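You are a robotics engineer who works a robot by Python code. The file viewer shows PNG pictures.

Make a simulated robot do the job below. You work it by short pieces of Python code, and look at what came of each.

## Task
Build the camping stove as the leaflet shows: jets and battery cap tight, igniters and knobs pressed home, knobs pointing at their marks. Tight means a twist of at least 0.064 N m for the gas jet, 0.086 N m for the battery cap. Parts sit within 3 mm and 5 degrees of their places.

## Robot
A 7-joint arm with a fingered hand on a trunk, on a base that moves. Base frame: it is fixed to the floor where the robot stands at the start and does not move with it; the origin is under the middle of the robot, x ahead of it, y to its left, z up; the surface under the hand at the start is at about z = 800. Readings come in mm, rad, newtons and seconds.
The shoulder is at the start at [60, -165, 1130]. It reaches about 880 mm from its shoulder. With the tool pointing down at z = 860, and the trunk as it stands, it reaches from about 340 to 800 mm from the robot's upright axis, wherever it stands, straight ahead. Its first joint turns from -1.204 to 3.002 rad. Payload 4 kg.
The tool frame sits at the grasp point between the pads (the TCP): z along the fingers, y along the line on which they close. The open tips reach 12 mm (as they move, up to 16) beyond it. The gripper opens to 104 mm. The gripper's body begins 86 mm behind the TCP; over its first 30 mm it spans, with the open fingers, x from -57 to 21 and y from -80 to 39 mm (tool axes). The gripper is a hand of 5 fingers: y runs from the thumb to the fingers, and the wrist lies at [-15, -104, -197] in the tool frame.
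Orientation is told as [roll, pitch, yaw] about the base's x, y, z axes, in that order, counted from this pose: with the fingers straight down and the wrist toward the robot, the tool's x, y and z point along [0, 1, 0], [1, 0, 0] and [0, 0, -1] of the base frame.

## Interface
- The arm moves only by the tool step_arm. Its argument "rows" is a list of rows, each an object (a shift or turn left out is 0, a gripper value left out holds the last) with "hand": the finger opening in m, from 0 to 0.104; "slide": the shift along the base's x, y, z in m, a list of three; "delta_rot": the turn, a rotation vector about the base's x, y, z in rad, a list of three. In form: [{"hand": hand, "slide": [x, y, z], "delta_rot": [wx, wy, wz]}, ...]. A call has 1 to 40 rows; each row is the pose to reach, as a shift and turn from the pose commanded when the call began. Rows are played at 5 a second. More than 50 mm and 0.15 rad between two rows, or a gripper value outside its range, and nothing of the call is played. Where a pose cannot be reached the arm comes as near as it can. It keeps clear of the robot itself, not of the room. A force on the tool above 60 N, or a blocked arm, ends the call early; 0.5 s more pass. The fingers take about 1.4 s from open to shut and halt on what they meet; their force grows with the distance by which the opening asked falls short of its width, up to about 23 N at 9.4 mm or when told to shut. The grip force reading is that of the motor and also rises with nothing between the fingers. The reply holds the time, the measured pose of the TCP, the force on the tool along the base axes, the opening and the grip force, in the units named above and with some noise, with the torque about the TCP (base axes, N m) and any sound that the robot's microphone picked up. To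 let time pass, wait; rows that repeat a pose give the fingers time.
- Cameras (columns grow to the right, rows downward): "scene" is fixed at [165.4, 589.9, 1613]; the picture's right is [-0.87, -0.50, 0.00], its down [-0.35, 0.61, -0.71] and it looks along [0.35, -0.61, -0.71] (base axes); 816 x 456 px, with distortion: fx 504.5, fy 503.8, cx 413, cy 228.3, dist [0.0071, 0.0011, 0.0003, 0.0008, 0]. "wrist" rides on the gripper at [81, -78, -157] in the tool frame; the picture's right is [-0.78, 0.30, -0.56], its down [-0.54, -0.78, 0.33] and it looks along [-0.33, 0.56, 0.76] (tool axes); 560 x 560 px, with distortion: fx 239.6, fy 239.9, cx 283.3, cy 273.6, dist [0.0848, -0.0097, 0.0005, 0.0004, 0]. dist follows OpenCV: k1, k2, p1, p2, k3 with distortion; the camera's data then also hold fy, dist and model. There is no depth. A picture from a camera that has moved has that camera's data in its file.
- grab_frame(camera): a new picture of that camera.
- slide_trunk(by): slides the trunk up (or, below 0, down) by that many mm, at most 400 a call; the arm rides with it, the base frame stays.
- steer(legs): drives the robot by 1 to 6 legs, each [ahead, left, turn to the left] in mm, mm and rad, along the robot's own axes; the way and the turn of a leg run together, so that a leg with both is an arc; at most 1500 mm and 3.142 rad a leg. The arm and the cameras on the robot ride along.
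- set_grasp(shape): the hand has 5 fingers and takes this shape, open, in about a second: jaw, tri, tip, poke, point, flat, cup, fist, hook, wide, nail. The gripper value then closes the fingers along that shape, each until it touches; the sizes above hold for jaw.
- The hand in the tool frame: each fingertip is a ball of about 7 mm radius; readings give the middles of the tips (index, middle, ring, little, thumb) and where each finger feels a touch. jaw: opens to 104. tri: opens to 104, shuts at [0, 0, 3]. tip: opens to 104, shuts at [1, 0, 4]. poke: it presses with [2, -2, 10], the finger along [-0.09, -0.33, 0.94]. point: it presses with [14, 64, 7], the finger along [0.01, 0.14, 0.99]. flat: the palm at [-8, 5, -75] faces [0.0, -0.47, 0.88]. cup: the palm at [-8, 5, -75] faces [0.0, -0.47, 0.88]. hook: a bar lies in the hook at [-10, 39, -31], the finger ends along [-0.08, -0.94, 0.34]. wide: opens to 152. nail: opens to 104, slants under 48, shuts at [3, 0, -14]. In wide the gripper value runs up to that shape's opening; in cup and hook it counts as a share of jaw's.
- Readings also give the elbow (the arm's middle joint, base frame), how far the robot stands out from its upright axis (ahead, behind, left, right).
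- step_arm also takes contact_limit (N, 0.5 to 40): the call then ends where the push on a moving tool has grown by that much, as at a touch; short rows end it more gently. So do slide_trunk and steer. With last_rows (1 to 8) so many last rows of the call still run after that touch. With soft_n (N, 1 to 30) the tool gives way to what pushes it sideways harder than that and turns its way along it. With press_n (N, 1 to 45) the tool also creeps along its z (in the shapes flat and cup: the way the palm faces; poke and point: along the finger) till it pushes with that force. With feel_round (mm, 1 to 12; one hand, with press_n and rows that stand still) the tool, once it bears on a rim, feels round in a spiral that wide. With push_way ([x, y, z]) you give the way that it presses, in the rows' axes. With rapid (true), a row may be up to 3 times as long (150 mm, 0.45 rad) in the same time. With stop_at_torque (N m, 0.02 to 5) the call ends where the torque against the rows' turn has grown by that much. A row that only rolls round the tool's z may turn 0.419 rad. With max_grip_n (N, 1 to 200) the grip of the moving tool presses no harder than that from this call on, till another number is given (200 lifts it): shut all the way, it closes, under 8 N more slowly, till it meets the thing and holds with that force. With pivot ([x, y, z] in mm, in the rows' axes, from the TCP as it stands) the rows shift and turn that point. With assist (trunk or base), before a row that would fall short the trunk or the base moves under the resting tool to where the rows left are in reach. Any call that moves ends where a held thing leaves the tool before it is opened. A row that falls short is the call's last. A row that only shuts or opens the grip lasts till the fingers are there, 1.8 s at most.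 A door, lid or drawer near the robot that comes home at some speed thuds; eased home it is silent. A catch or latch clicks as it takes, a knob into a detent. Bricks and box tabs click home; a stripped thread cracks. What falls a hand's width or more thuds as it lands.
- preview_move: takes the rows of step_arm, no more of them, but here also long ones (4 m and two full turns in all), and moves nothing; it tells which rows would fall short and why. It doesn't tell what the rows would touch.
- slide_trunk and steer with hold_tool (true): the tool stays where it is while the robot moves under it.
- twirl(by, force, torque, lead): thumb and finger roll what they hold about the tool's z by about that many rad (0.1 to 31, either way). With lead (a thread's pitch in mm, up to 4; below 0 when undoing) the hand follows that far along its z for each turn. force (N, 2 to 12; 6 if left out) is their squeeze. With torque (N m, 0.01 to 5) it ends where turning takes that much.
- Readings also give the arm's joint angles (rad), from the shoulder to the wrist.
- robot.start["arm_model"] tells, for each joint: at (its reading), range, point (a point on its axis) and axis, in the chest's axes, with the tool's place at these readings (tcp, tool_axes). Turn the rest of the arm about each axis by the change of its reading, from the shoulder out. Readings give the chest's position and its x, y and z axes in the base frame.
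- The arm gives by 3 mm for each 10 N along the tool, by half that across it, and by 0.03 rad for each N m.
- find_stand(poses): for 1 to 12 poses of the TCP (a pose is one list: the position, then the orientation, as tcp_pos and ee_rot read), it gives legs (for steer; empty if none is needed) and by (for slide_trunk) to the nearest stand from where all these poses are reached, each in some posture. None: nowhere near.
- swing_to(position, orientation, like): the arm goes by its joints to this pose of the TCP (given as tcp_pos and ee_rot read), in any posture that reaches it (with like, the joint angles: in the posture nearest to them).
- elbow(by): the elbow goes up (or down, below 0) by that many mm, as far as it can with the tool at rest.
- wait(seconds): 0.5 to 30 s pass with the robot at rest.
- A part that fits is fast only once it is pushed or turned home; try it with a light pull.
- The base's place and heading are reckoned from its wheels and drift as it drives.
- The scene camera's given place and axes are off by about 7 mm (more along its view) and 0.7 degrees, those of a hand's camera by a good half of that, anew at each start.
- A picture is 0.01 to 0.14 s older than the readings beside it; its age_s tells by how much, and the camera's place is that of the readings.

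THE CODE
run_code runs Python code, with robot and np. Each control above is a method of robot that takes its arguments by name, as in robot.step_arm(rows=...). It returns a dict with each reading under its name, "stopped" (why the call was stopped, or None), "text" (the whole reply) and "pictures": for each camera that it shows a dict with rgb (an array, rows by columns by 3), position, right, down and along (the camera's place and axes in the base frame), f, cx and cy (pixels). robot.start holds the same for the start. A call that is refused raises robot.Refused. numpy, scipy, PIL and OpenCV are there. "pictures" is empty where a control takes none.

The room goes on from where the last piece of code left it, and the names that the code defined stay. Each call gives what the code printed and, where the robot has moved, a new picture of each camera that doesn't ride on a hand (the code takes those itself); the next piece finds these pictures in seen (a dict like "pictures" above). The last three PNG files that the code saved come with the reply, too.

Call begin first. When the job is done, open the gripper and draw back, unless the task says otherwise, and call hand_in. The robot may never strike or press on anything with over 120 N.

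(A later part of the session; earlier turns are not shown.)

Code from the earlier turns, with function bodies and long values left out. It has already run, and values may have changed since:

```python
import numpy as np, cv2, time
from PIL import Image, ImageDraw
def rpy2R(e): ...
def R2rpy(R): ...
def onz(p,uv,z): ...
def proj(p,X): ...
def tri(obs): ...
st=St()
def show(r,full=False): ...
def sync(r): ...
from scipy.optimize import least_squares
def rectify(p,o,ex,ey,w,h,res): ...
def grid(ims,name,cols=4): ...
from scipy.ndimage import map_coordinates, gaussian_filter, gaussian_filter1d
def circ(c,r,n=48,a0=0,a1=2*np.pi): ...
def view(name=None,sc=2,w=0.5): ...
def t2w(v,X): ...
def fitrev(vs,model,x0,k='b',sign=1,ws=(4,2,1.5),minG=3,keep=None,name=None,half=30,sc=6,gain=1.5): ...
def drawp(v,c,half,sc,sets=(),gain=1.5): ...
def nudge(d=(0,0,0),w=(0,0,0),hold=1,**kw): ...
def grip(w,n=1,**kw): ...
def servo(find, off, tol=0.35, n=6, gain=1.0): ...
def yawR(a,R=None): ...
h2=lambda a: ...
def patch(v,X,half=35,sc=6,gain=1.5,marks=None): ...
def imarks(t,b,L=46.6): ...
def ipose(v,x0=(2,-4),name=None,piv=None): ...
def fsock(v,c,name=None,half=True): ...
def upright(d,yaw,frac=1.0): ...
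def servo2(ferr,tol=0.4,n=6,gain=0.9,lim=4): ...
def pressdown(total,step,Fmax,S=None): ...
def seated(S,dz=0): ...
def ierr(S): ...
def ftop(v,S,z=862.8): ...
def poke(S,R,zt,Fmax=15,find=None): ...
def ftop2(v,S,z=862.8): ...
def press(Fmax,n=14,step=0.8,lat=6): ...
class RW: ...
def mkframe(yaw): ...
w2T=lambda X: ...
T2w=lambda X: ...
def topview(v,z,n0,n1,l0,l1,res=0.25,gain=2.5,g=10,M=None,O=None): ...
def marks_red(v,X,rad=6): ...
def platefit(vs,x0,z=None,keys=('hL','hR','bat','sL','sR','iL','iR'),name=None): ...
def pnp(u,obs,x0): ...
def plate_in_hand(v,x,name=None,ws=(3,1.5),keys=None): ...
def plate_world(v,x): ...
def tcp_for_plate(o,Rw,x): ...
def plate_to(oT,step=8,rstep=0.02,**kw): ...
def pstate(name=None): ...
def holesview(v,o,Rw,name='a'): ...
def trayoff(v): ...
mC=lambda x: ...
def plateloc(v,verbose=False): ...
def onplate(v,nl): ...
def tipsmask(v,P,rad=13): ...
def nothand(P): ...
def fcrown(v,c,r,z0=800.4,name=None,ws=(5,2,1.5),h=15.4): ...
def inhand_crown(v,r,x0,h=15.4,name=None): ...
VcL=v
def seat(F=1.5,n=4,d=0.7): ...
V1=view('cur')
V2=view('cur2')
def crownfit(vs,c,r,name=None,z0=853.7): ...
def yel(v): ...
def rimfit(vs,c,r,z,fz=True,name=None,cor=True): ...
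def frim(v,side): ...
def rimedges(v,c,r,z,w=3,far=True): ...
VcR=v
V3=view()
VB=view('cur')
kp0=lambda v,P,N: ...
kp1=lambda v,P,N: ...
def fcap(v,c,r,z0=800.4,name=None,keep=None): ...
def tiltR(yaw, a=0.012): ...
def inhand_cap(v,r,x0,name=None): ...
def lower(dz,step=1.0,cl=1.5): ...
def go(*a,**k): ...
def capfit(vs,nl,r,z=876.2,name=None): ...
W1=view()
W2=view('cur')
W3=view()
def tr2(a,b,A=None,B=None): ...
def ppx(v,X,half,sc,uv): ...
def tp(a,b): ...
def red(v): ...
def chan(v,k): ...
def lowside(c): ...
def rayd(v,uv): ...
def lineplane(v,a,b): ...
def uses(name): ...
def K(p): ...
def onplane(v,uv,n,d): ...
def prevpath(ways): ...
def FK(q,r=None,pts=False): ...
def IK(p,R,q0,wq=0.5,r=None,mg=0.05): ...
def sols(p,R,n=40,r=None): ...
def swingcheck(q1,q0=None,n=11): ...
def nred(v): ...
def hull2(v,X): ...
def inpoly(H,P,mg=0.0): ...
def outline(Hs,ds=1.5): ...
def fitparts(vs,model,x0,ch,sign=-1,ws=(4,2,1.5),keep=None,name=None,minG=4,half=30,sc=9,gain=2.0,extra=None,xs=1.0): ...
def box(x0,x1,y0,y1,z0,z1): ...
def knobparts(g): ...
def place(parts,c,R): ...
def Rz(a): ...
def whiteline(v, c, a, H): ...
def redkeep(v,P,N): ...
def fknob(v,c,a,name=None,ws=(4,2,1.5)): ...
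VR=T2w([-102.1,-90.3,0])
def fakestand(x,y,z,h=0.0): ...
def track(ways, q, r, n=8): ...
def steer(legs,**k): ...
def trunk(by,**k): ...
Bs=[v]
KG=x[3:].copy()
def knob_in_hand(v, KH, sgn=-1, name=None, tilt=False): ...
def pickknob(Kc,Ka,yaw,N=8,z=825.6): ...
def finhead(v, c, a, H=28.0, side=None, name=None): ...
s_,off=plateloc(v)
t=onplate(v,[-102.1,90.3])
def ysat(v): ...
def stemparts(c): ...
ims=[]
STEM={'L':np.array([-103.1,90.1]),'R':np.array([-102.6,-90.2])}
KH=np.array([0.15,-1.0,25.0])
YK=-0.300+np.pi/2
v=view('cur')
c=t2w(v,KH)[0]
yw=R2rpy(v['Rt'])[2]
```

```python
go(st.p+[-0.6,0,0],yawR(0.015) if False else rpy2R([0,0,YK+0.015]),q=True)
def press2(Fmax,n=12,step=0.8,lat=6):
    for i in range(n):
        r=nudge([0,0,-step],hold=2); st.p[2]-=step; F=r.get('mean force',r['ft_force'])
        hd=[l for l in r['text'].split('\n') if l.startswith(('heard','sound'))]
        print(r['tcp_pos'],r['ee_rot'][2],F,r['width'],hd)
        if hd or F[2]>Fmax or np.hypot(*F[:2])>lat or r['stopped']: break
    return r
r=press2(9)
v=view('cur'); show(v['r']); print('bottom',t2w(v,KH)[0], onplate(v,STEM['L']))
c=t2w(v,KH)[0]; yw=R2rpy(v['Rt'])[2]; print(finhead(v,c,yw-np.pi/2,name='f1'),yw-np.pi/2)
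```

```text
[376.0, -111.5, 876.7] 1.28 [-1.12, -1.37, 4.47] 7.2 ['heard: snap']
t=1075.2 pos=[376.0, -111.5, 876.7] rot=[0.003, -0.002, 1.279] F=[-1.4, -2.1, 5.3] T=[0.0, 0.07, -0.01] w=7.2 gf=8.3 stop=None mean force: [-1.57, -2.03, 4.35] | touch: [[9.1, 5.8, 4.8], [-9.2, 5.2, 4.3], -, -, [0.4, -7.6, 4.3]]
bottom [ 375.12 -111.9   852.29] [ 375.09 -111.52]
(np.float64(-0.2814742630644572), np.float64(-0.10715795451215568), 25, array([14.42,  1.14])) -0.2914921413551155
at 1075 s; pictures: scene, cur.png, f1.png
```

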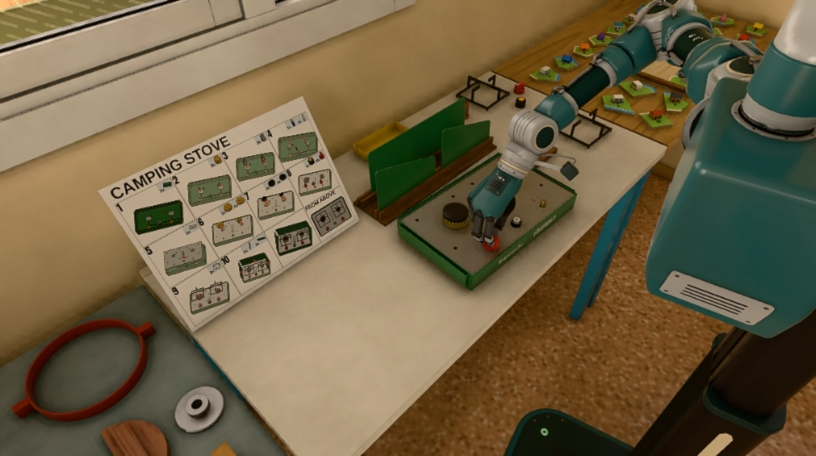

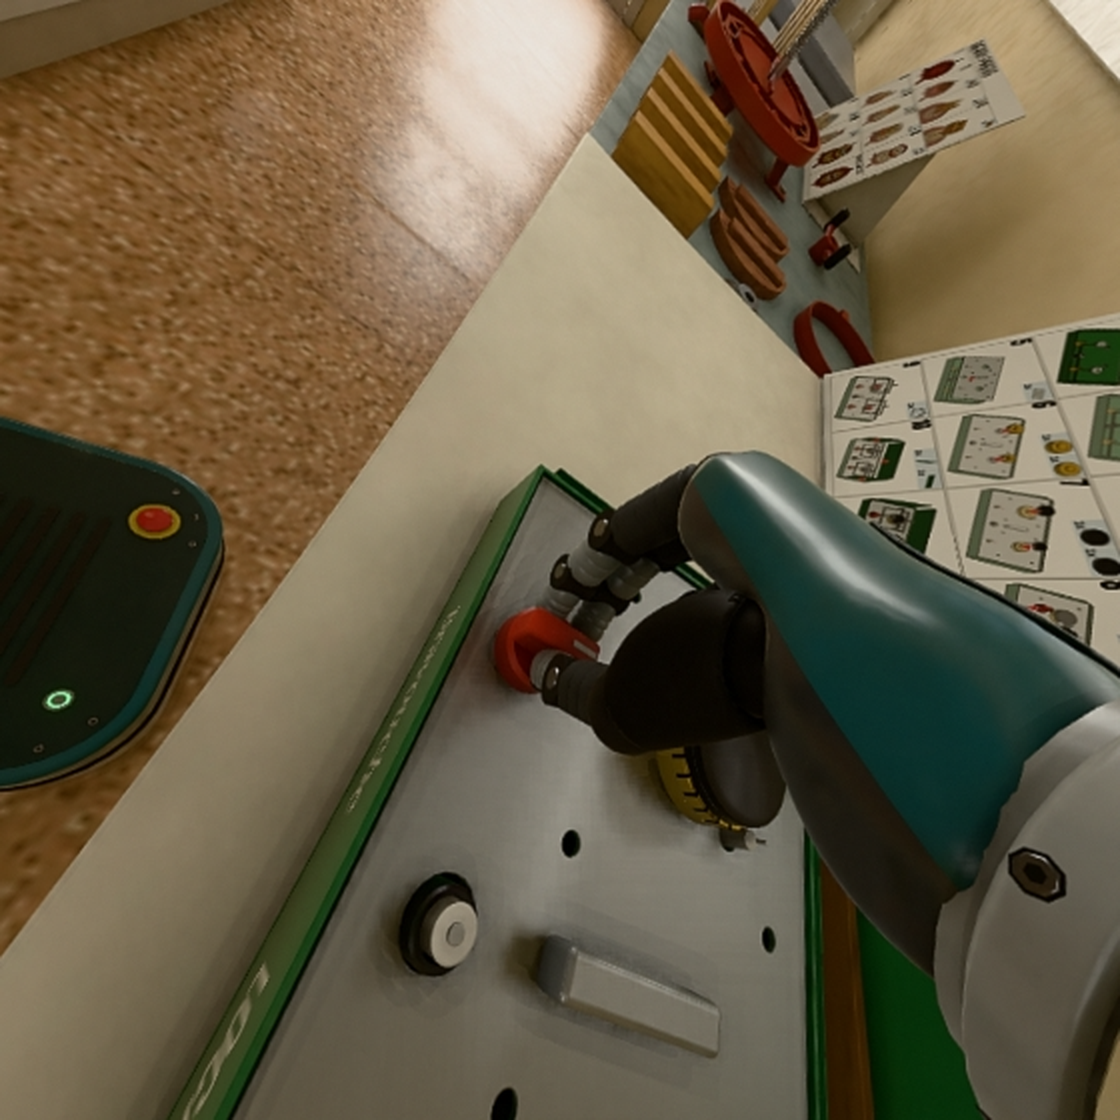

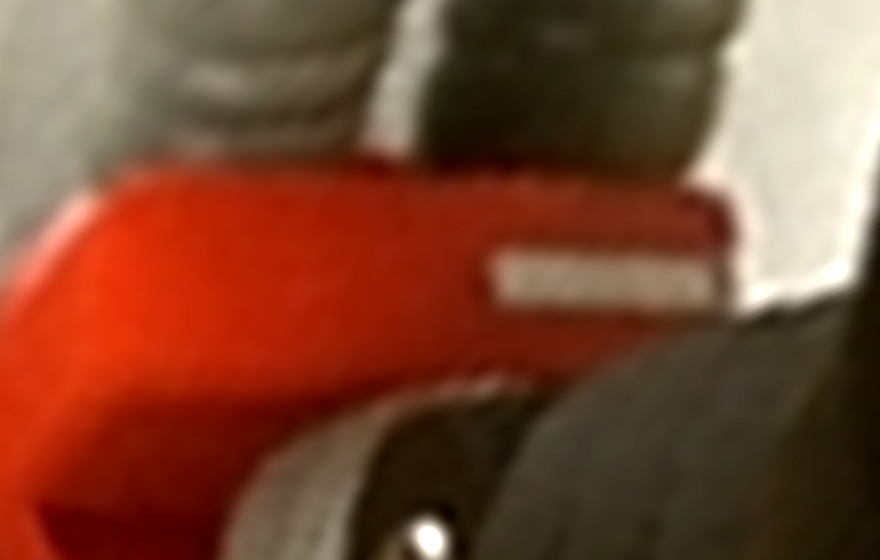

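```python
for i in range(3):
    r=nudge([0,0,0.9],hold=2); F=r.get('mean force',r['ft_force']); print(r['tcp_pos'],F)
    if F[2]<-1.8: break
grip(32,1); sync(st.last)
go(st.p+[0,0,45],step=12)
C1=view()
go(T2w([-90,70,930]),rpy2R([0,0,0.4]),step=25,rstep=0.12)
C2=view('cur')
def knobcheck(vs,side,name):
    out=[]
    for v in vs:
        c=np.r_[onplate(v,STEM[side]),852.0]; cc=fknob(v,c,-0.3); print(cc[0]-c,np.round(cc[1:3],3),cc[3]); 
        im=topview(v,880,-125,-75,STEM[side][1]-25,STEM[side][1]+25,res=0.1,gain=1.6,g=0); im[:,[150,250,350]]=(0,255,255); out.append(im)
    grid(out,name,len(out))
knobcheck([C1,C2],'L','p')
s_,off=plateloc(C2); print(s_,off)
```

```text
[376.0, -111.4, 876.7] [-2.19, -1.88, 4.6]
[375.9, -111.4, 877.0] [-1.25, -2.23, 2.28]
[374.0, -111.1, 877.3] [-0.68, -1.65, -0.33]
t=1079.0 pos=[374.1, -110.7, 877.6] rot=[0.002, -0.002, 1.283] F=[-0.1, 0.5, 0.0] T=[0.01, 0.0, -0.02] w=31.5 gf=0.0 stop=None mean force: [-0.41, -0.41, 0.08] | joints allow a turn about the tool's z of: [0.0, -3.665]
t=1080.2 pos=[374.9, -111.2, 923.5] rot=[0.002, -0.002, 1.283] F=[0.5, -0.8, -0.1] T=[-0.03, -0.01, -0.03] w=31.5 gf=0.1 stop=None joints allow a turn about the tool's z of: [2.618, -3.316]
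t=1082.8 pos=[379.0, -134.0, 931.1] rot=[-0.001, -0.003, 0.403] F=[0.5, 0.5, 0.4] T=[0.0, -0.02, 0.01] w=31.5 gf=0.1 stop=None joints allow a turn about the tool's z of: [0.349, -4.189]
[-0.6  -0.55  0.  ] [-0.25 -0.34] [9.42 0.08]
[-0.36 -0.35  0.  ] [-0.33 -0.32] [9.37 0.23]
[[ -57.  -147.4]
 [ -57.   -33.1]
 [ -57.   147.4]
 [  57.3 -147.4]
 [  57.3  147.4]] [[1.27 0.92]
 [1.51 0.98]
 [1.97 0.89]
 [1.39 0.85]
 [1.89 1.01]]
at 1083 s; pictures: scene, cur.png, p.png
```

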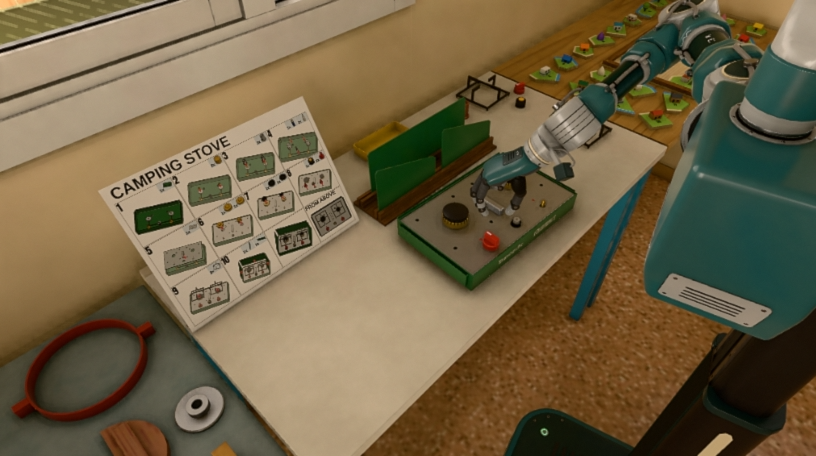

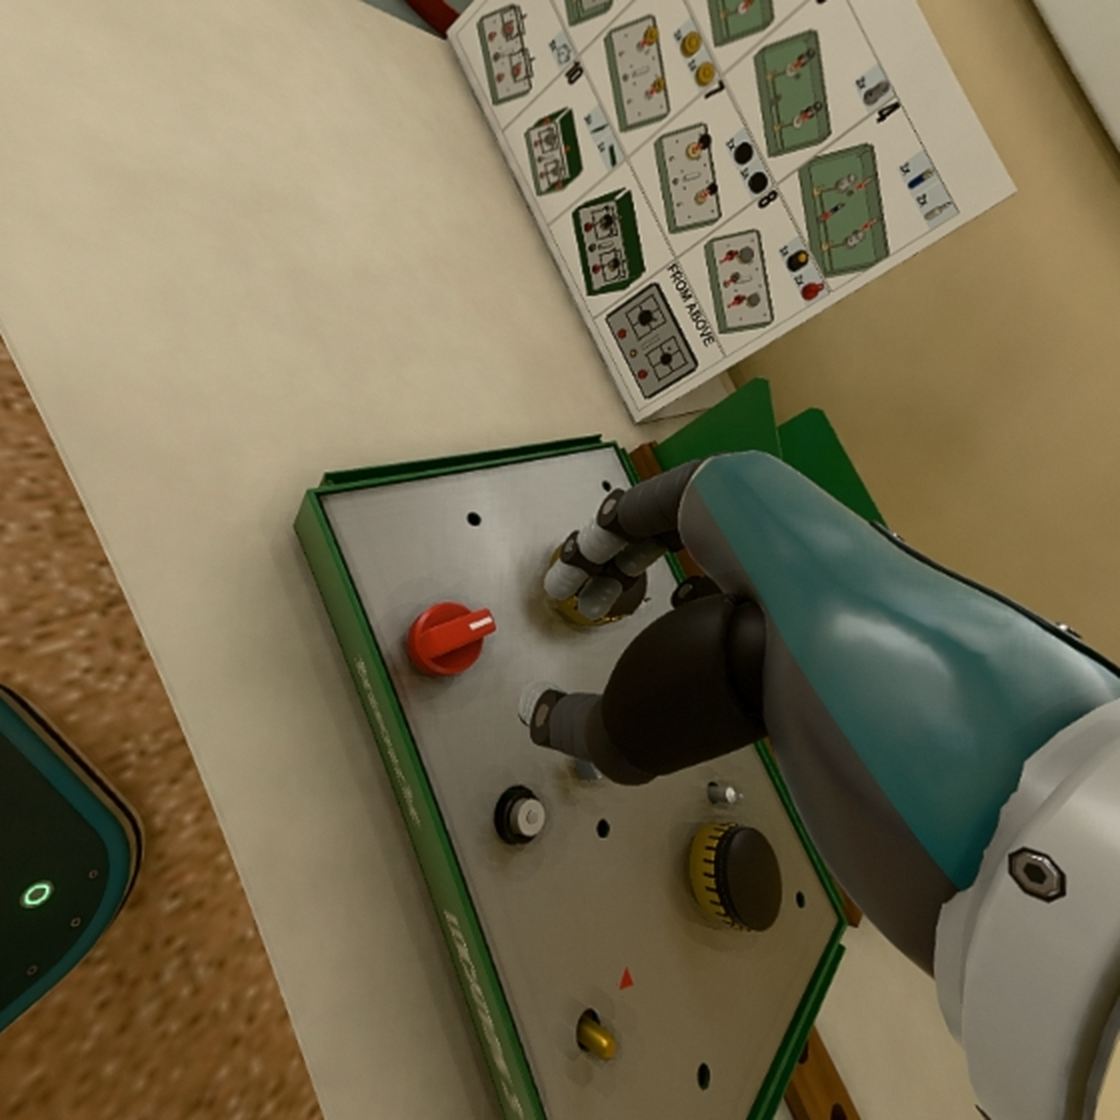

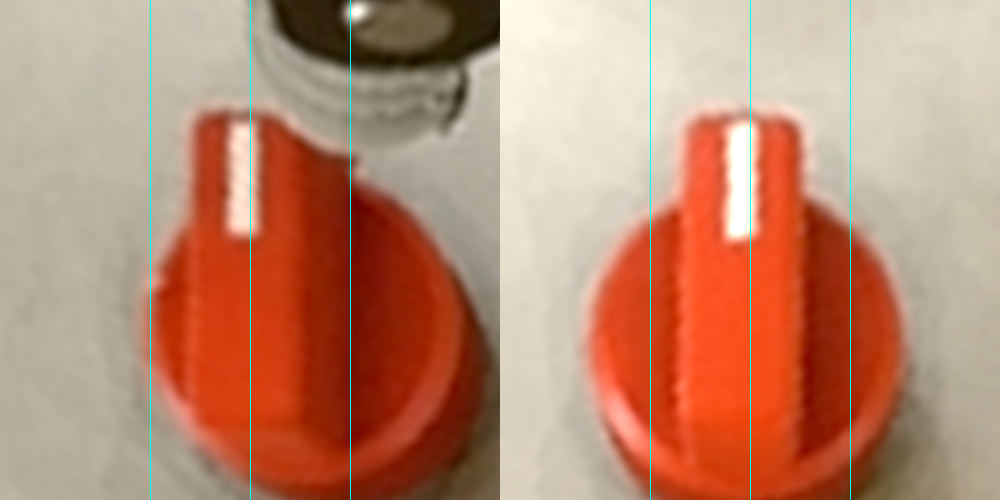

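```python
go([430,-160,990],rpy2R([0,0,0.0]),step=30,rstep=0.12)
steer([[0,-270,0]])
print(st.p, st.last['chest position'])
K2=np.array([570,-809,800.4]); BC=np.array([537,-733,800.4])
t=prevpath([([520,-740,940],rpy2R([0,0,-0.5]))])
go([520,-740,940],rpy2R([0,0,-0.5]),step=35,rstep=0.12)
D1=view('cur'); print(D1['r']['joint angles'])
go([520,-800,930],rpy2R([0,0,0.3]),step=35,rstep=0.12)
D2=view('cur2'); print(D2['r']['joint angles'])
```

```text
t=1084.4 pos=[430.6, -158.0, 990.2] rot=[0.001, 0.003, 0.001] F=[-0.3, -0.6, -0.4] T=[0.0, 0.01, 0.04] w=31.5 gf=0.0 stop=None joints allow a turn about the tool's z of: [1.571, -4.189]
t=1087.2 pos=[431.1, -427.3, 990.0] rot=[0.0, 0.004, 0.009] F=[0.0, 0.5, 0.0] T=[-0.01, 0.05, 0.01] w=31.5 gf=0.0 stop=None 
[10.6, -250.8, -0.002]
[ 431.2 -427.2  990. ] [10.8, -257.8, 1250.1]
every row is in reach
t=1090.3 pos=[520.1, -740.8, 940.4] rot=[-0.003, -0.002, -0.502] F=[-0.4, -0.9, 0.2] T=[-0.03, 0.01, 0.01] w=31.5 gf=0.0 stop=None joints allow a turn about the tool's z of: [2.967, -2.443]
[1.251, 1.473, -1.559, 1.716, 0.909, -0.862, 1.047]
t=1092.8 pos=[519.5, -800.3, 929.8] rot=[0.004, -0.001, 0.3] F=[0.2, 0.7, -0.2] T=[-0.01, -0.01, -0.01] w=31.5 gf=0.2 stop=None joints allow a turn about the tool's z of: [0.349, -0.873]
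[1.213, 1.431, -1.546, 1.215, 2.115, -0.723, -0.805]
at 1093 s; pictures: scene, cur.png, cur2.png
```

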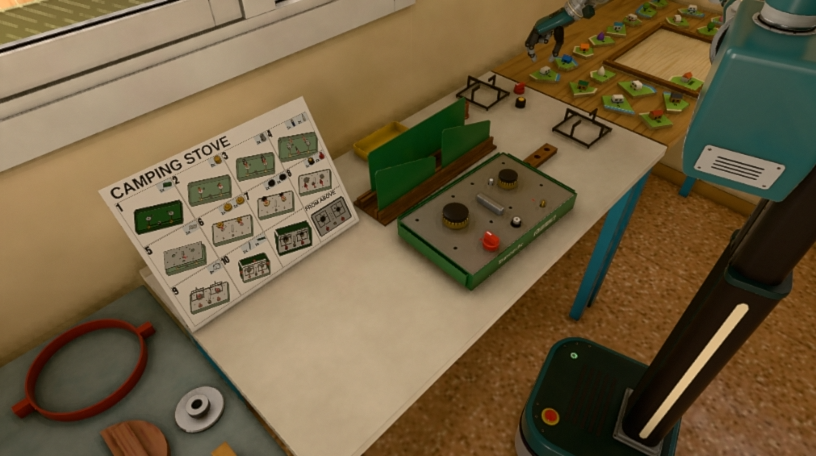

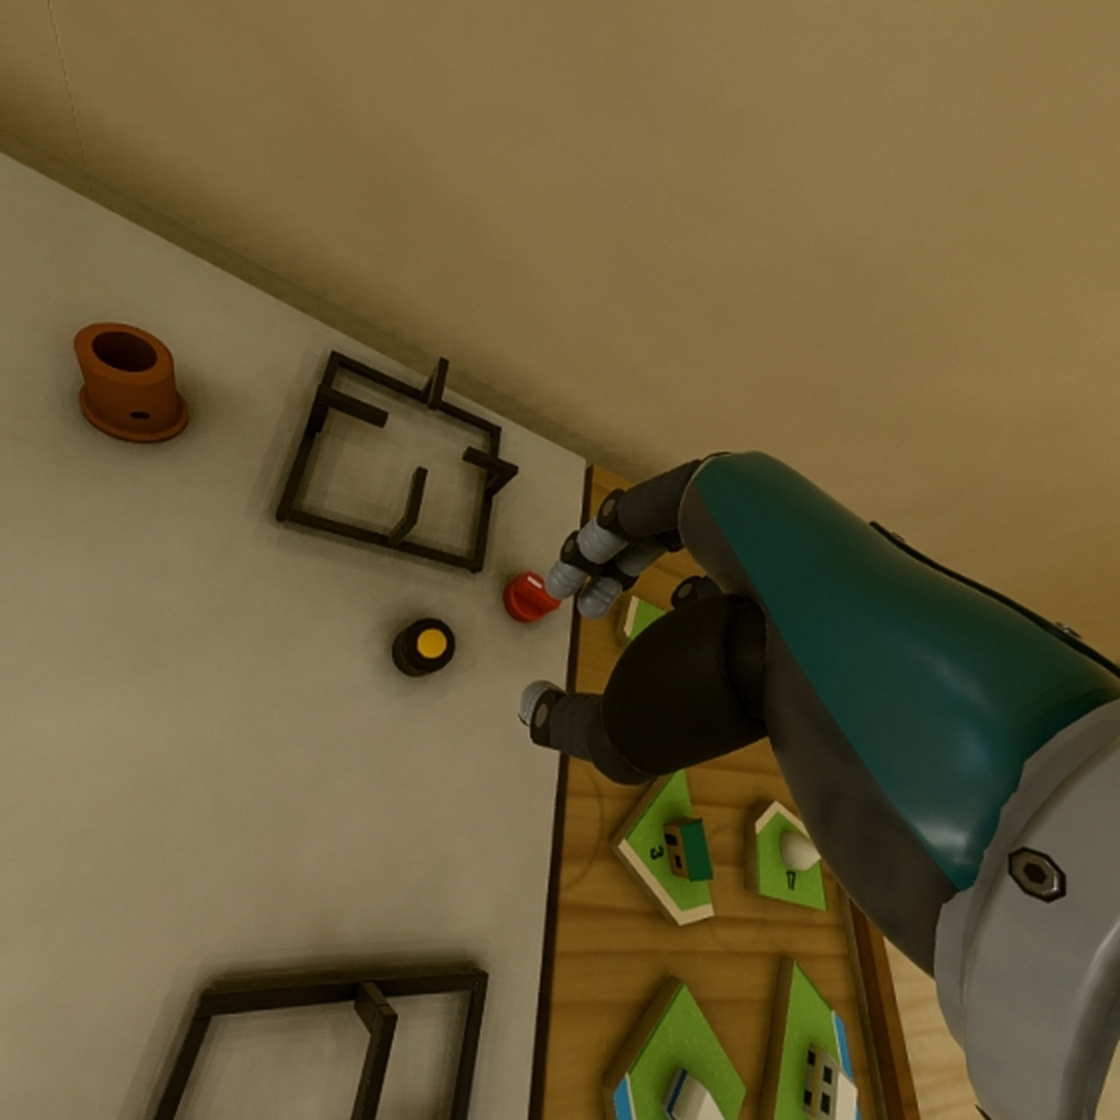

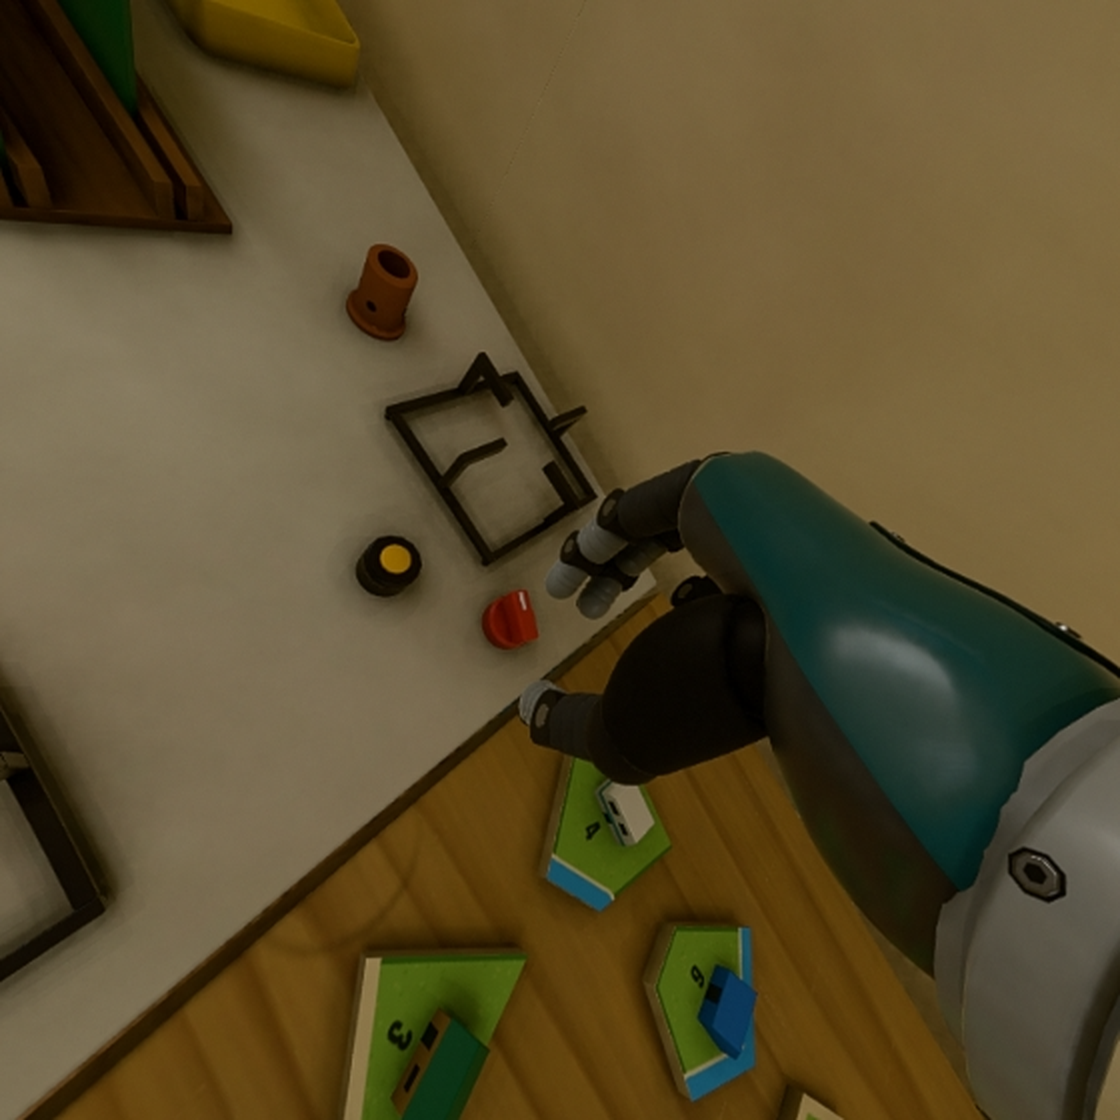

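```python
w0=tri([(D1,h2((535,581))),(D2,h2((522,601)))]); print(w0)
c0=onz(D2,h2((508,622)),806); print(c0); a0=np.arctan2(*(w0[0]-c0)[1::-1]); print(a0)
x,m,n_=fitparts([D1,D2],lambda x:place(knobparts(KG),np.r_[x[:2],800.4],Rz(x[2])),np.r_[c0[:2],a0],nred,keep=redkeep,name='f0',half=24,sc=11,xs=[1,1,.05]); print(x,m,n_)
K2=np.r_[x[:2],800.4]; K2a=x[2]; print(fknob(D2,K2,K2a))
y0=tri([(D1,h2((432,643))),(D2,h2((395,558)))]); print(y0)
x,m,n_=fitrev([D1,D2],lambda x:([x[0],x[1],0],[(x[2],800.4),(x[2],800.4+x[3])]),[y0[0][0],y0[0][1],15,y0[0][2]-801],'l',1,ws=(5,2,1.5),name='f1',half=24,sc=14,gain=3.0); print(x,m,n_)
BC=np.r_[x[:2],800.4]; BG=x[2:]
print('grate corners',[np.round(onz(D1,h2(u),806)) for u in ((282,516),(478,568),(498,430),(333,355))])
print('edge',onz(D1,h2((590,465)),800.4),onz(D1,h2((552,900)),800.4))
```

```text
(array([ 577.44, -798.99,  830.21]), [0.3196819826196554, 0.3446640337035086])
[ 573.14 -805.82  806.  ]
1.0083987249159587
[ 573.57 -806.34    1.01] 0.20247915056843696 70
(array([ 573.72, -806.08,  800.4 ]), np.float64(1.013226790958215), np.float64(0.9913584540035079), array([ 8.98, -0.69]))
(array([ 539.22, -729.9 ,  826.82]), [8.74914428147952e-05, 9.052272734755969e-05])
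[ 539.77 -730.23   15.1    21.4 ] 0.10584966553911102 120
grate corners [array([ 615., -657.,  806.]), array([ 593., -770.,  806.]), array([ 708., -795.,  806.]), array([ 731., -679.,  806.])]
edge [ 699.73 -888.52  800.4 ] [ 395.56 -808.65  800.4 ]
at 1093 s; pictures: f0.png, f1.png
```

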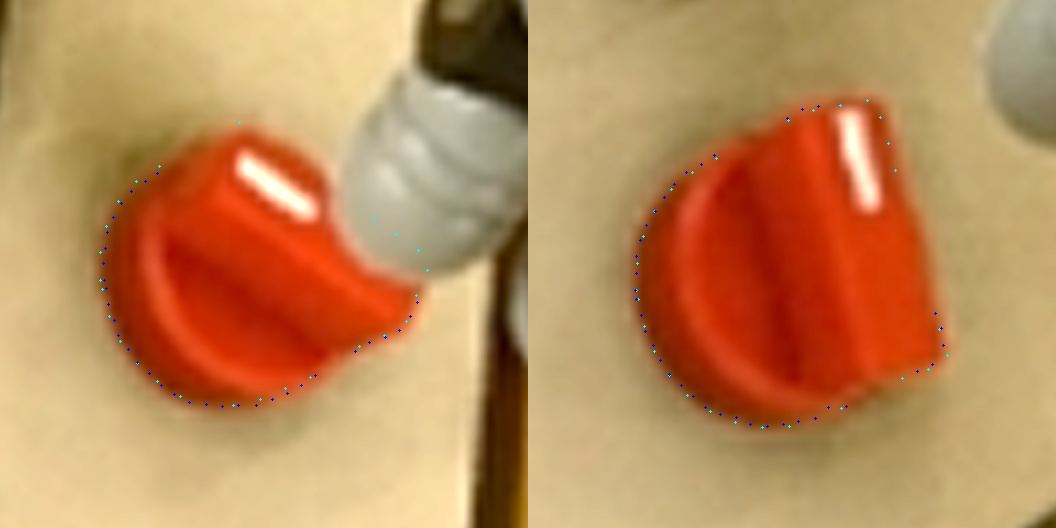

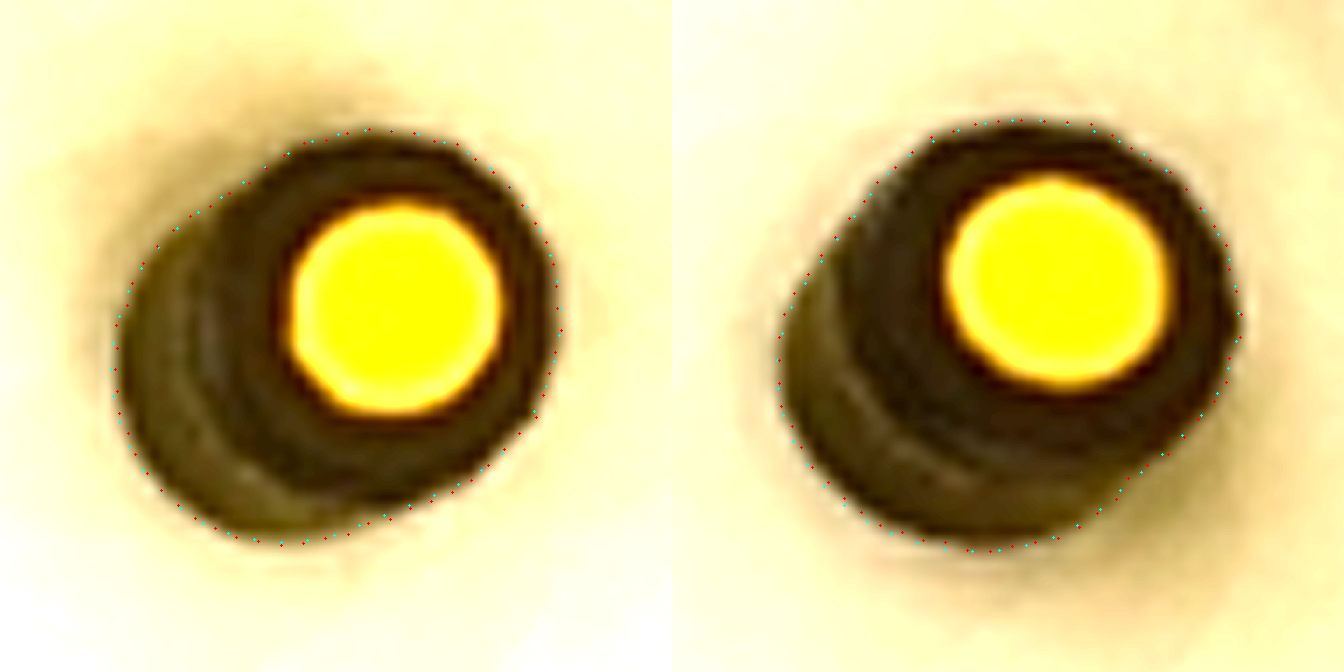

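```python
K2a=1.0; S2=np.array([490,-605.])
def Y(a): return rpy2R([0,0,a])
for y1 in (-1.0,-1.3,-1.5):
    t=prevpath([(np.r_[K2[:2],880],Y(K2a-np.pi/2)),(np.r_[K2[:2],825],Y(K2a-np.pi/2)),(np.r_[K2[:2],890],Y(K2a-np.pi/2)),(np.r_[S2,890],Y(y1)),(np.r_[S2,825],Y(y1)),(np.r_[S2,890],Y(y1)),(np.r_[S2,890],Y(y1+1.57)),(np.r_[S2,890],Y(y1+3.14)),(np.r_[S2,825],Y(y1+3.14))])
```

```text
every row is in reach
every row is in reach
every row is in reach
at 1093 s; pictures: scene
```

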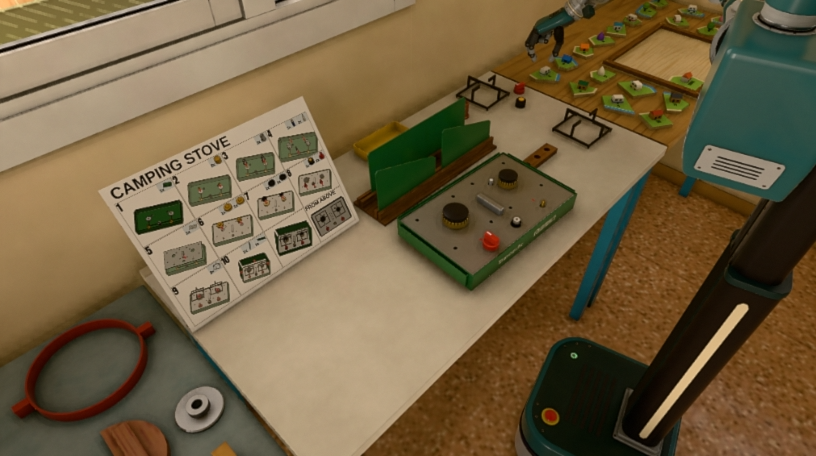

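```python
go(np.r_[K2[:2],885],Y(K2a-np.pi/2),step=25,rstep=0.12)
KH,Vk=pickknob(K2,K2a,K2a-np.pi/2,N=7)
go(np.r_[st.p[:2],895],step=15)
go(np.r_[S2,895],Y(-1.3),step=22,rstep=0.08)
go(np.r_[S2,834],step=15)
r=lower(14,1.2,1.8)
grip(32,1); sync(st.last)
go(np.r_[S2,890],step=12)
v=view('cur'); cc=fknob(v,np.r_[S2,800.4],-1.3+np.pi/2,'f0'); print(cc)
```

```text
t=1095.3 pos=[573.7, -806.9, 884.2] rot=[-0.003, 0.004, -0.571] F=[0.8, 0.5, 0.1] T=[-0.01, -0.01, -0.01] w=31.5 gf=0.0 stop=None joints allow a turn about the tool's z of: [1.745, -0.175]
t=1097.2 pos=[573.0, -807.2, 849.5] rot=[-0.003, 0.004, -0.571] F=[0.2, 0.5, -0.7] T=[0.0, -0.01, -0.02] w=29.3 gf=0.2 stop=None joints allow a turn about the tool's z of: [1.571, -0.175]
servo 0 [ 572.97 -806.24  800.4 ] err [1.12 0.72] z 849.6 rot [-0.11 -4.17  0.49]
servo 1 [ 573.71 -804.93  800.4 ] err [-0.44 -0.18] z 849.9 rot [-0.66 -3.13 -0.23]
t=1100.6 pos=[572.6, -804.1, 826.4] rot=[-0.002, 0.004, -0.569] F=[-0.3, -0.1, 0.3] T=[0.01, 0.0, -0.04] w=29.3 gf=0.0 stop=None joints allow a turn about the tool's z of: [1.571, -0.175]
[-0.45 -1.76 -1.21]
[-0.17  0.81  1.24]
[ 0.36  0.9  -0.04]
[ 0.04 -0.92 -0.38]
t=1106.0 pos=[572.1, -804.7, 825.3] rot=[0.0, 0.005, -0.57] F=[-0.1, 0.1, 0.5] T=[0.05, -0.01, 0.0] w=16.1 gf=0.0 stop=None mean force: [-0.23, 0.18, 0.33] | touch: [-, -, -, -, [-0.6, -4.1, 2.1]] | joints allow a turn about the tool's z of: [1.571, -0.175]
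t=1107.3 pos=[572.1, -804.6, 825.3] rot=[0.0, 0.005, -0.57] F=[0.5, -0.1, 0.6] T=[-0.02, -0.01, 0.02] w=7.1 gf=6.6 stop=None mean force: [0.08, -0.05, 0.25] | touch: [[8.6, 6.3, 5.0], [-8.0, 6.1, 3.8], -, -, [-0.6, -6.7, 4.2]] | joints allow a turn about the tool's z of: [1.571, -0.175]
(array([ 571.96, -805.05,  800.4 ]), np.float64(1.1131893261772619), np.float64(1.0144692029167603), array([ 8.49, -1.94])) [-0.95 -1.   25.53] [-0.    0.   -0.57]
t=1109.0 pos=[572.6, -805.6, 840.7] rot=[0.0, 0.003, -0.57] F=[0.1, -0.1, 0.2] T=[0.02, 0.01, 0.0] w=7.0 gf=6.9 stop=None touch: [[9.0, 5.8, 4.3], [-8.8, 6.5, 4.0], -, -, [-0.3, -7.2, 3.8]] | joints allow a turn about the tool's z of: [1.571, -0.175]
t=1110.2 pos=[573.4, -806.5, 894.9] rot=[-0.001, 0.002, -0.571] F=[0.6, 0.2, -0.7] T=[0.01, -0.01, 0.02] w=7.0 gf=6.4 stop=None touch: [[8.9, 6.0, 4.0], [-8.8, 5.0, 3.7], -, -, [-0.5, -7.1, 4.1]] | joints allow a turn about the tool's z of: [1.745, -0.175]
t=1113.3 pos=[492.2, -606.2, 894.3] rot=[-0.001, -0.004, -1.297] F=[0.4, 0.4, -0.5] T=[0.03, -0.02, 0.01] w=6.3 gf=6.5 stop=None touch: [[7.8, 5.6, 4.1], [-9.5, 4.6, 3.4], -, -, [0.0, -7.7, 3.5]] | joints allow a turn about the tool's z of: [1.222, -1.571]
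t=1115.1 pos=[492.6, -605.0, 833.5] rot=[-0.001, -0.004, -1.297] F=[-0.2, -0.1, -0.5] T=[0.01, -0.01, -0.01] w=6.3 gf=6.8 stop=None touch: [[8.0, 4.5, 4.0], [-8.6, 4.9, 4.6], -, -, [-0.8, -7.0, 2.3]] | joints allow a turn about the tool's z of: [1.222, -1.396]
t=1117.7 pos=[491.5, -606.9, 825.1] rot=[-0.001, -0.004, -1.297] F=[-0.3, -0.1, 1.0] T=[-0.02, -0.03, 0.0] w=6.3 gf=6.8 stop=stopped in row 11: the force on the tool changed by as much as was asked; the commanded pose now lies on the row's line, as far along as the tool got touch: [[8.5, 4.2, 4.2], [-9.3, 5.3, 3.9], -, -, [0.3, -6.7, 3.2]] | joints allow a turn about the tool's z of: [1.222, -1.571] | stopped in row 11: the force on the tool changed by as much as was asked; the commanded pose now lies on the row's line, as far along as the tool got
[491.5, -606.9, 825.1] [-0.3, -0.1, 1.0] stopped in row 11: the force on the tool changed by as much as was asked; the commanded pose now lies on the row's line, as far along as the tool got
t=1119.5 pos=[491.5, -606.8, 825.0] rot=[-0.001, -0.004, -1.297] F=[-0.5, -0.6, -0.8] T=[0.0, 0.0, -0.01] w=30.6 gf=0.1 stop=None mean force: [0.01, 0.05, 0.11] | joints allow a turn about the tool's z of: [1.222, -1.571]
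t=1121.2 pos=[490.8, -603.7, 890.2] rot=[-0.003, 0.0, -1.304] F=[0.2, -0.5, -0.2] T=[0.01, 0.03, -0.01] w=30.6 gf=0.2 stop=None joints allow a turn about the tool's z of: [1.047, -1.571]
(array([ 490.21, -606.8 ,  800.4 ]), np.float64(0.3135025379322485), np.float64(0.29889535718727345), array([ 8.02, -0.41]))
at 1122 s; pictures: scene, cur.png, f0.png
```

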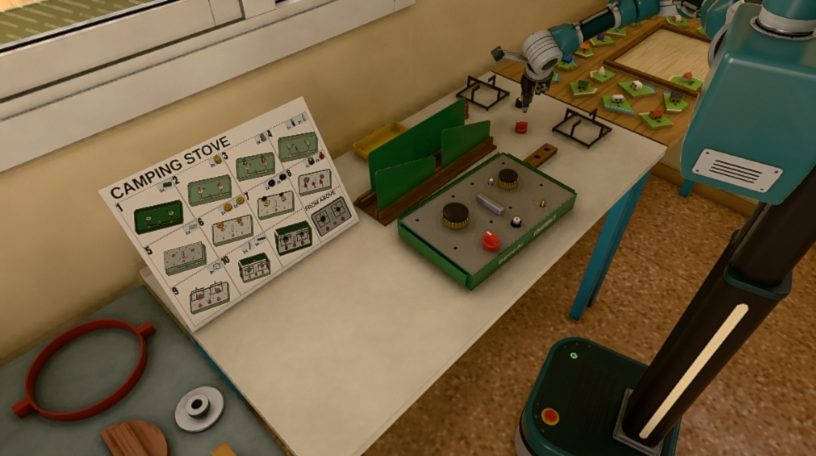

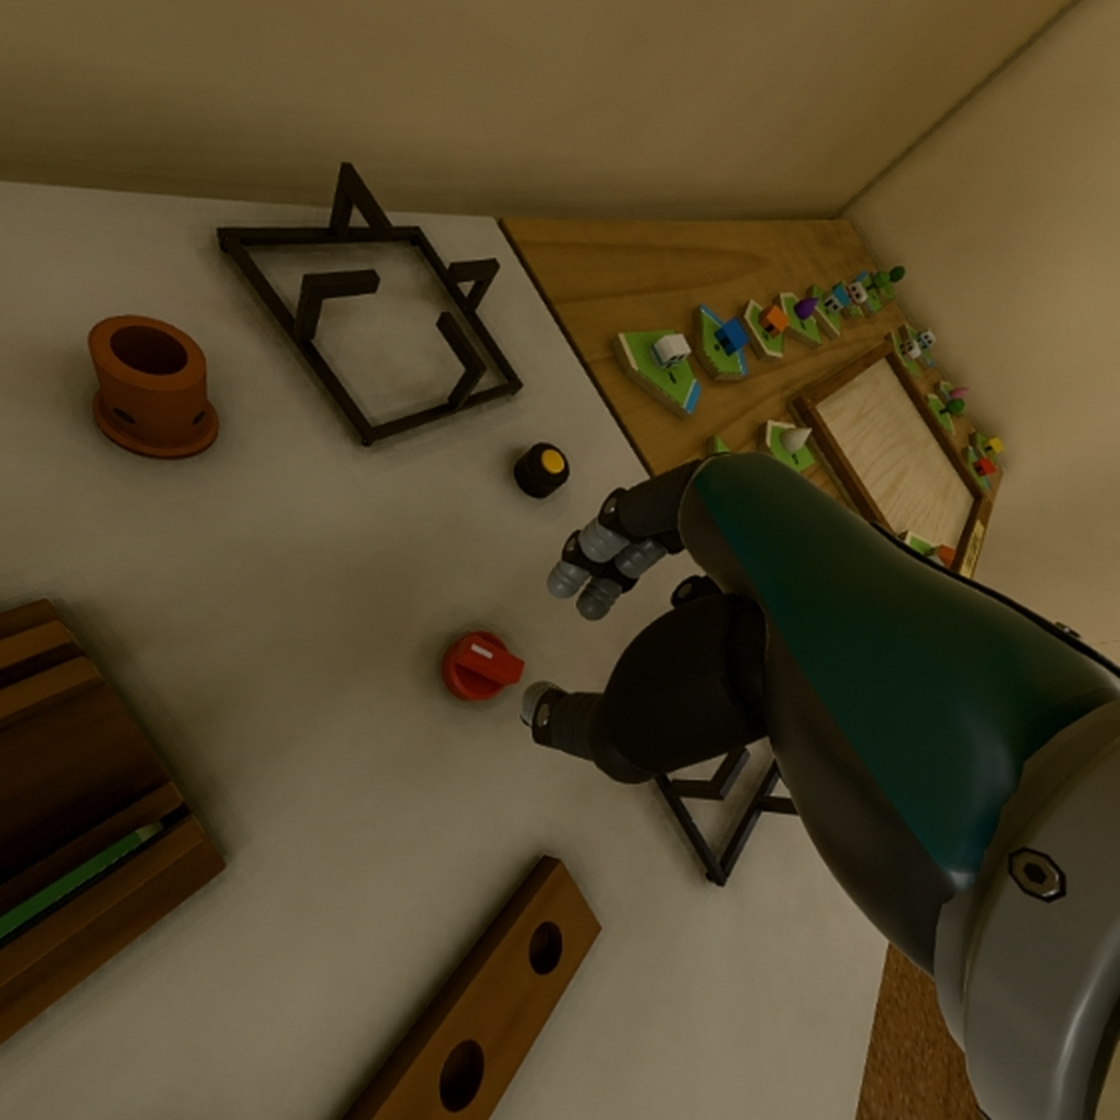

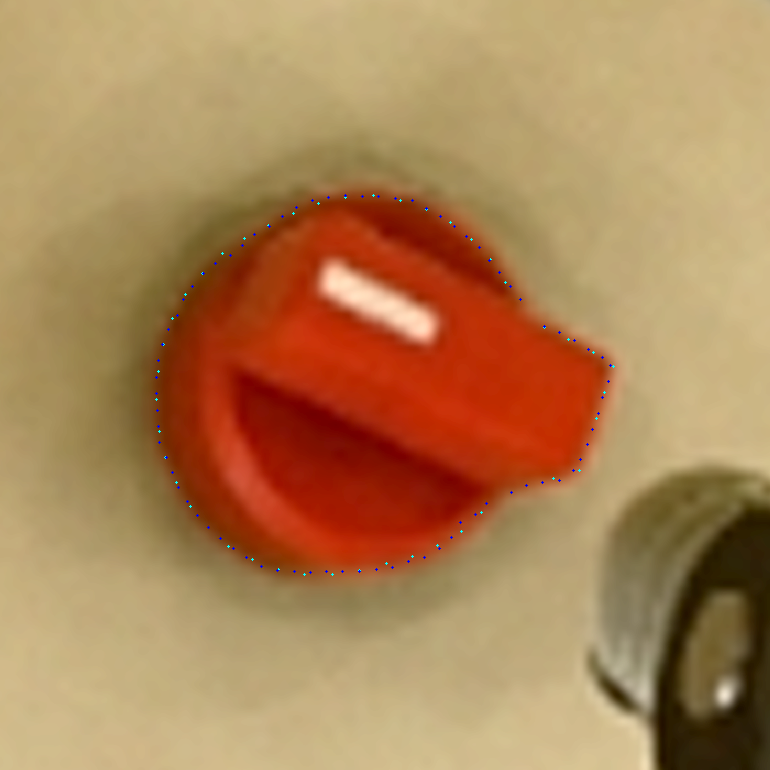

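```python
K2=cc[0]; K2a=0.305; Gs=[D1,D2,v]
for yw in (-0.3,0.8,K2a+np.pi/2):
    go(np.r_[K2[:2],890],Y(yw),rstep=0.12); Gs.append(view())
print(fknob(Gs[-1],K2,K2a),Gs[-1]['r']['joint angles'])
KH,Vk=pickknob(K2,K2a,K2a+np.pi/2,N=8)
go(np.r_[st.p[:2],930],step=20)
v=view(); c=t2w(v,KH)[0]; yw=R2rpy(v['Rt'])[2]; print(finhead(v,c,yw-np.pi/2,name='f1'),yw-np.pi/2, knob_in_hand(v,KH))
t=prevpath([(np.r_[VR[:2],920],Y(YK)),(np.r_[VR[:2],875],Y(YK))])
```

```text
t=1123.8 pos=[489.5, -606.9, 890.5] rot=[0.002, 0.003, -0.304] F=[0.7, -0.7, 0.4] T=[0.01, 0.02, -0.03] w=30.6 gf=0.1 stop=None joints allow a turn about the tool's z of: [2.094, -0.524]
t=1126.7 pos=[489.7, -605.6, 889.0] rot=[0.002, -0.002, 0.793] F=[0.1, 0.0, 0.0] T=[-0.01, 0.02, 0.0] w=30.6 gf=0.1 stop=None joints allow a turn about the tool's z of: [0.175, -2.618]
t=1129.3 pos=[491.6, -605.5, 890.5] rot=[-0.007, 0.002, 1.872] F=[0.1, 0.7, 0.3] T=[-0.03, -0.03, 0.03] w=30.6 gf=0.0 stop=None joints allow a turn about the tool's z of: [1.222, -1.396]
(array([ 491.77, -605.23,  800.4 ]), np.float64(0.2855513499380286), np.float64(0.3080847284355866), array([8.92, 0.56])) [1.344, 1.1, -1.737, 1.216, 2.244, -1.367, -1.946]
t=1131.9 pos=[489.9, -605.5, 849.8] rot=[-0.003, -0.001, 1.873] F=[-1.0, 0.4, -0.1] T=[-0.02, -0.01, -0.02] w=30.7 gf=0.1 stop=None joints allow a turn about the tool's z of: [1.222, -1.396]
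servo 0 [ 491.41 -606.39  800.4 ] err [ 1.3 -0.7] z 850.3 rot [-0.46  2.5   4.59]
servo 1 [ 491.45 -606.9   800.4 ] err [0.15 0.16] z 850.2 rot [1.63 2.39 4.59]
t=1134.8 pos=[491.5, -606.8, 826.0] rot=[-0.001, -0.001, 1.869] F=[0.7, 0.0, 0.7] T=[-0.04, -0.02, 0.0] w=30.7 gf=0.0 stop=None joints allow a turn about the tool's z of: [1.222, -1.396]
[ 0.63  1.28 -1.23]
[-0.61 -0.35  1.43]
[0.38 0.39 0.45]
t=1138.7 pos=[492.0, -607.4, 825.2] rot=[-0.002, 0.0, 1.872] F=[-0.2, -0.2, 1.2] T=[0.03, 0.0, 0.01] w=15.4 gf=0.0 stop=None mean force: [-0.11, 0.1, 0.22] | joints allow a turn about the tool's z of: [1.222, -1.396]
t=1140.2 pos=[491.9, -607.4, 825.3] rot=[-0.002, 0.0, 1.872] F=[0.0, 0.6, 0.0] T=[0.01, 0.0, 0.04] w=5.1 gf=7.9 stop=None mean force: [-0.02, -0.19, 0.36] | touch: [[9.0, 5.9, 6.3], [-9.5, 6.5, 3.3], -, -, [-0.1, -8.1, 3.4]] | joints allow a turn about the tool's z of: [1.222, -1.396]
(array([ 491.89, -607.39,  800.4 ]), np.float64(0.33226450171773503), np.float64(0.37958742688544295), array([9.67, 0.67])) [-0.17 -1.19 24.84] [-0.    0.    1.87]
t=1141.9 pos=[492.7, -605.5, 840.8] rot=[-0.002, 0.0, 1.872] F=[-0.3, 0.3, 0.4] T=[-0.01, 0.02, -0.02] w=5.1 gf=8.3 stop=None touch: [[9.2, 5.4, 4.9], [-9.6, 5.4, 3.7], -, -, [0.1, -7.8, 3.5]] | joints allow a turn about the tool's z of: [1.222, -1.396]
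t=1143.2 pos=[491.5, -605.2, 929.6] rot=[-0.004, 0.0, 1.872] F=[0.0, -0.3, 0.1] T=[-0.01, 0.0, -0.01] w=5.3 gf=7.9 stop=None touch: [[8.7, 7.2, 6.2], [-8.9, 5.2, 3.2], -, -, [0.2, -8.8, 4.5]] | joints allow a turn about the tool's z of: [1.396, -1.571]
(np.float64(0.2501538863349049), np.float64(0.31441112790534487), 25, array([8.65, 0.38])) 0.30024116003364254 (array([-0.67, -1.18,  0.01]), 0.12823336160827978, 58)
every row is in reach
at 1144 s; pictures: scene, f0.png, f1.png
```

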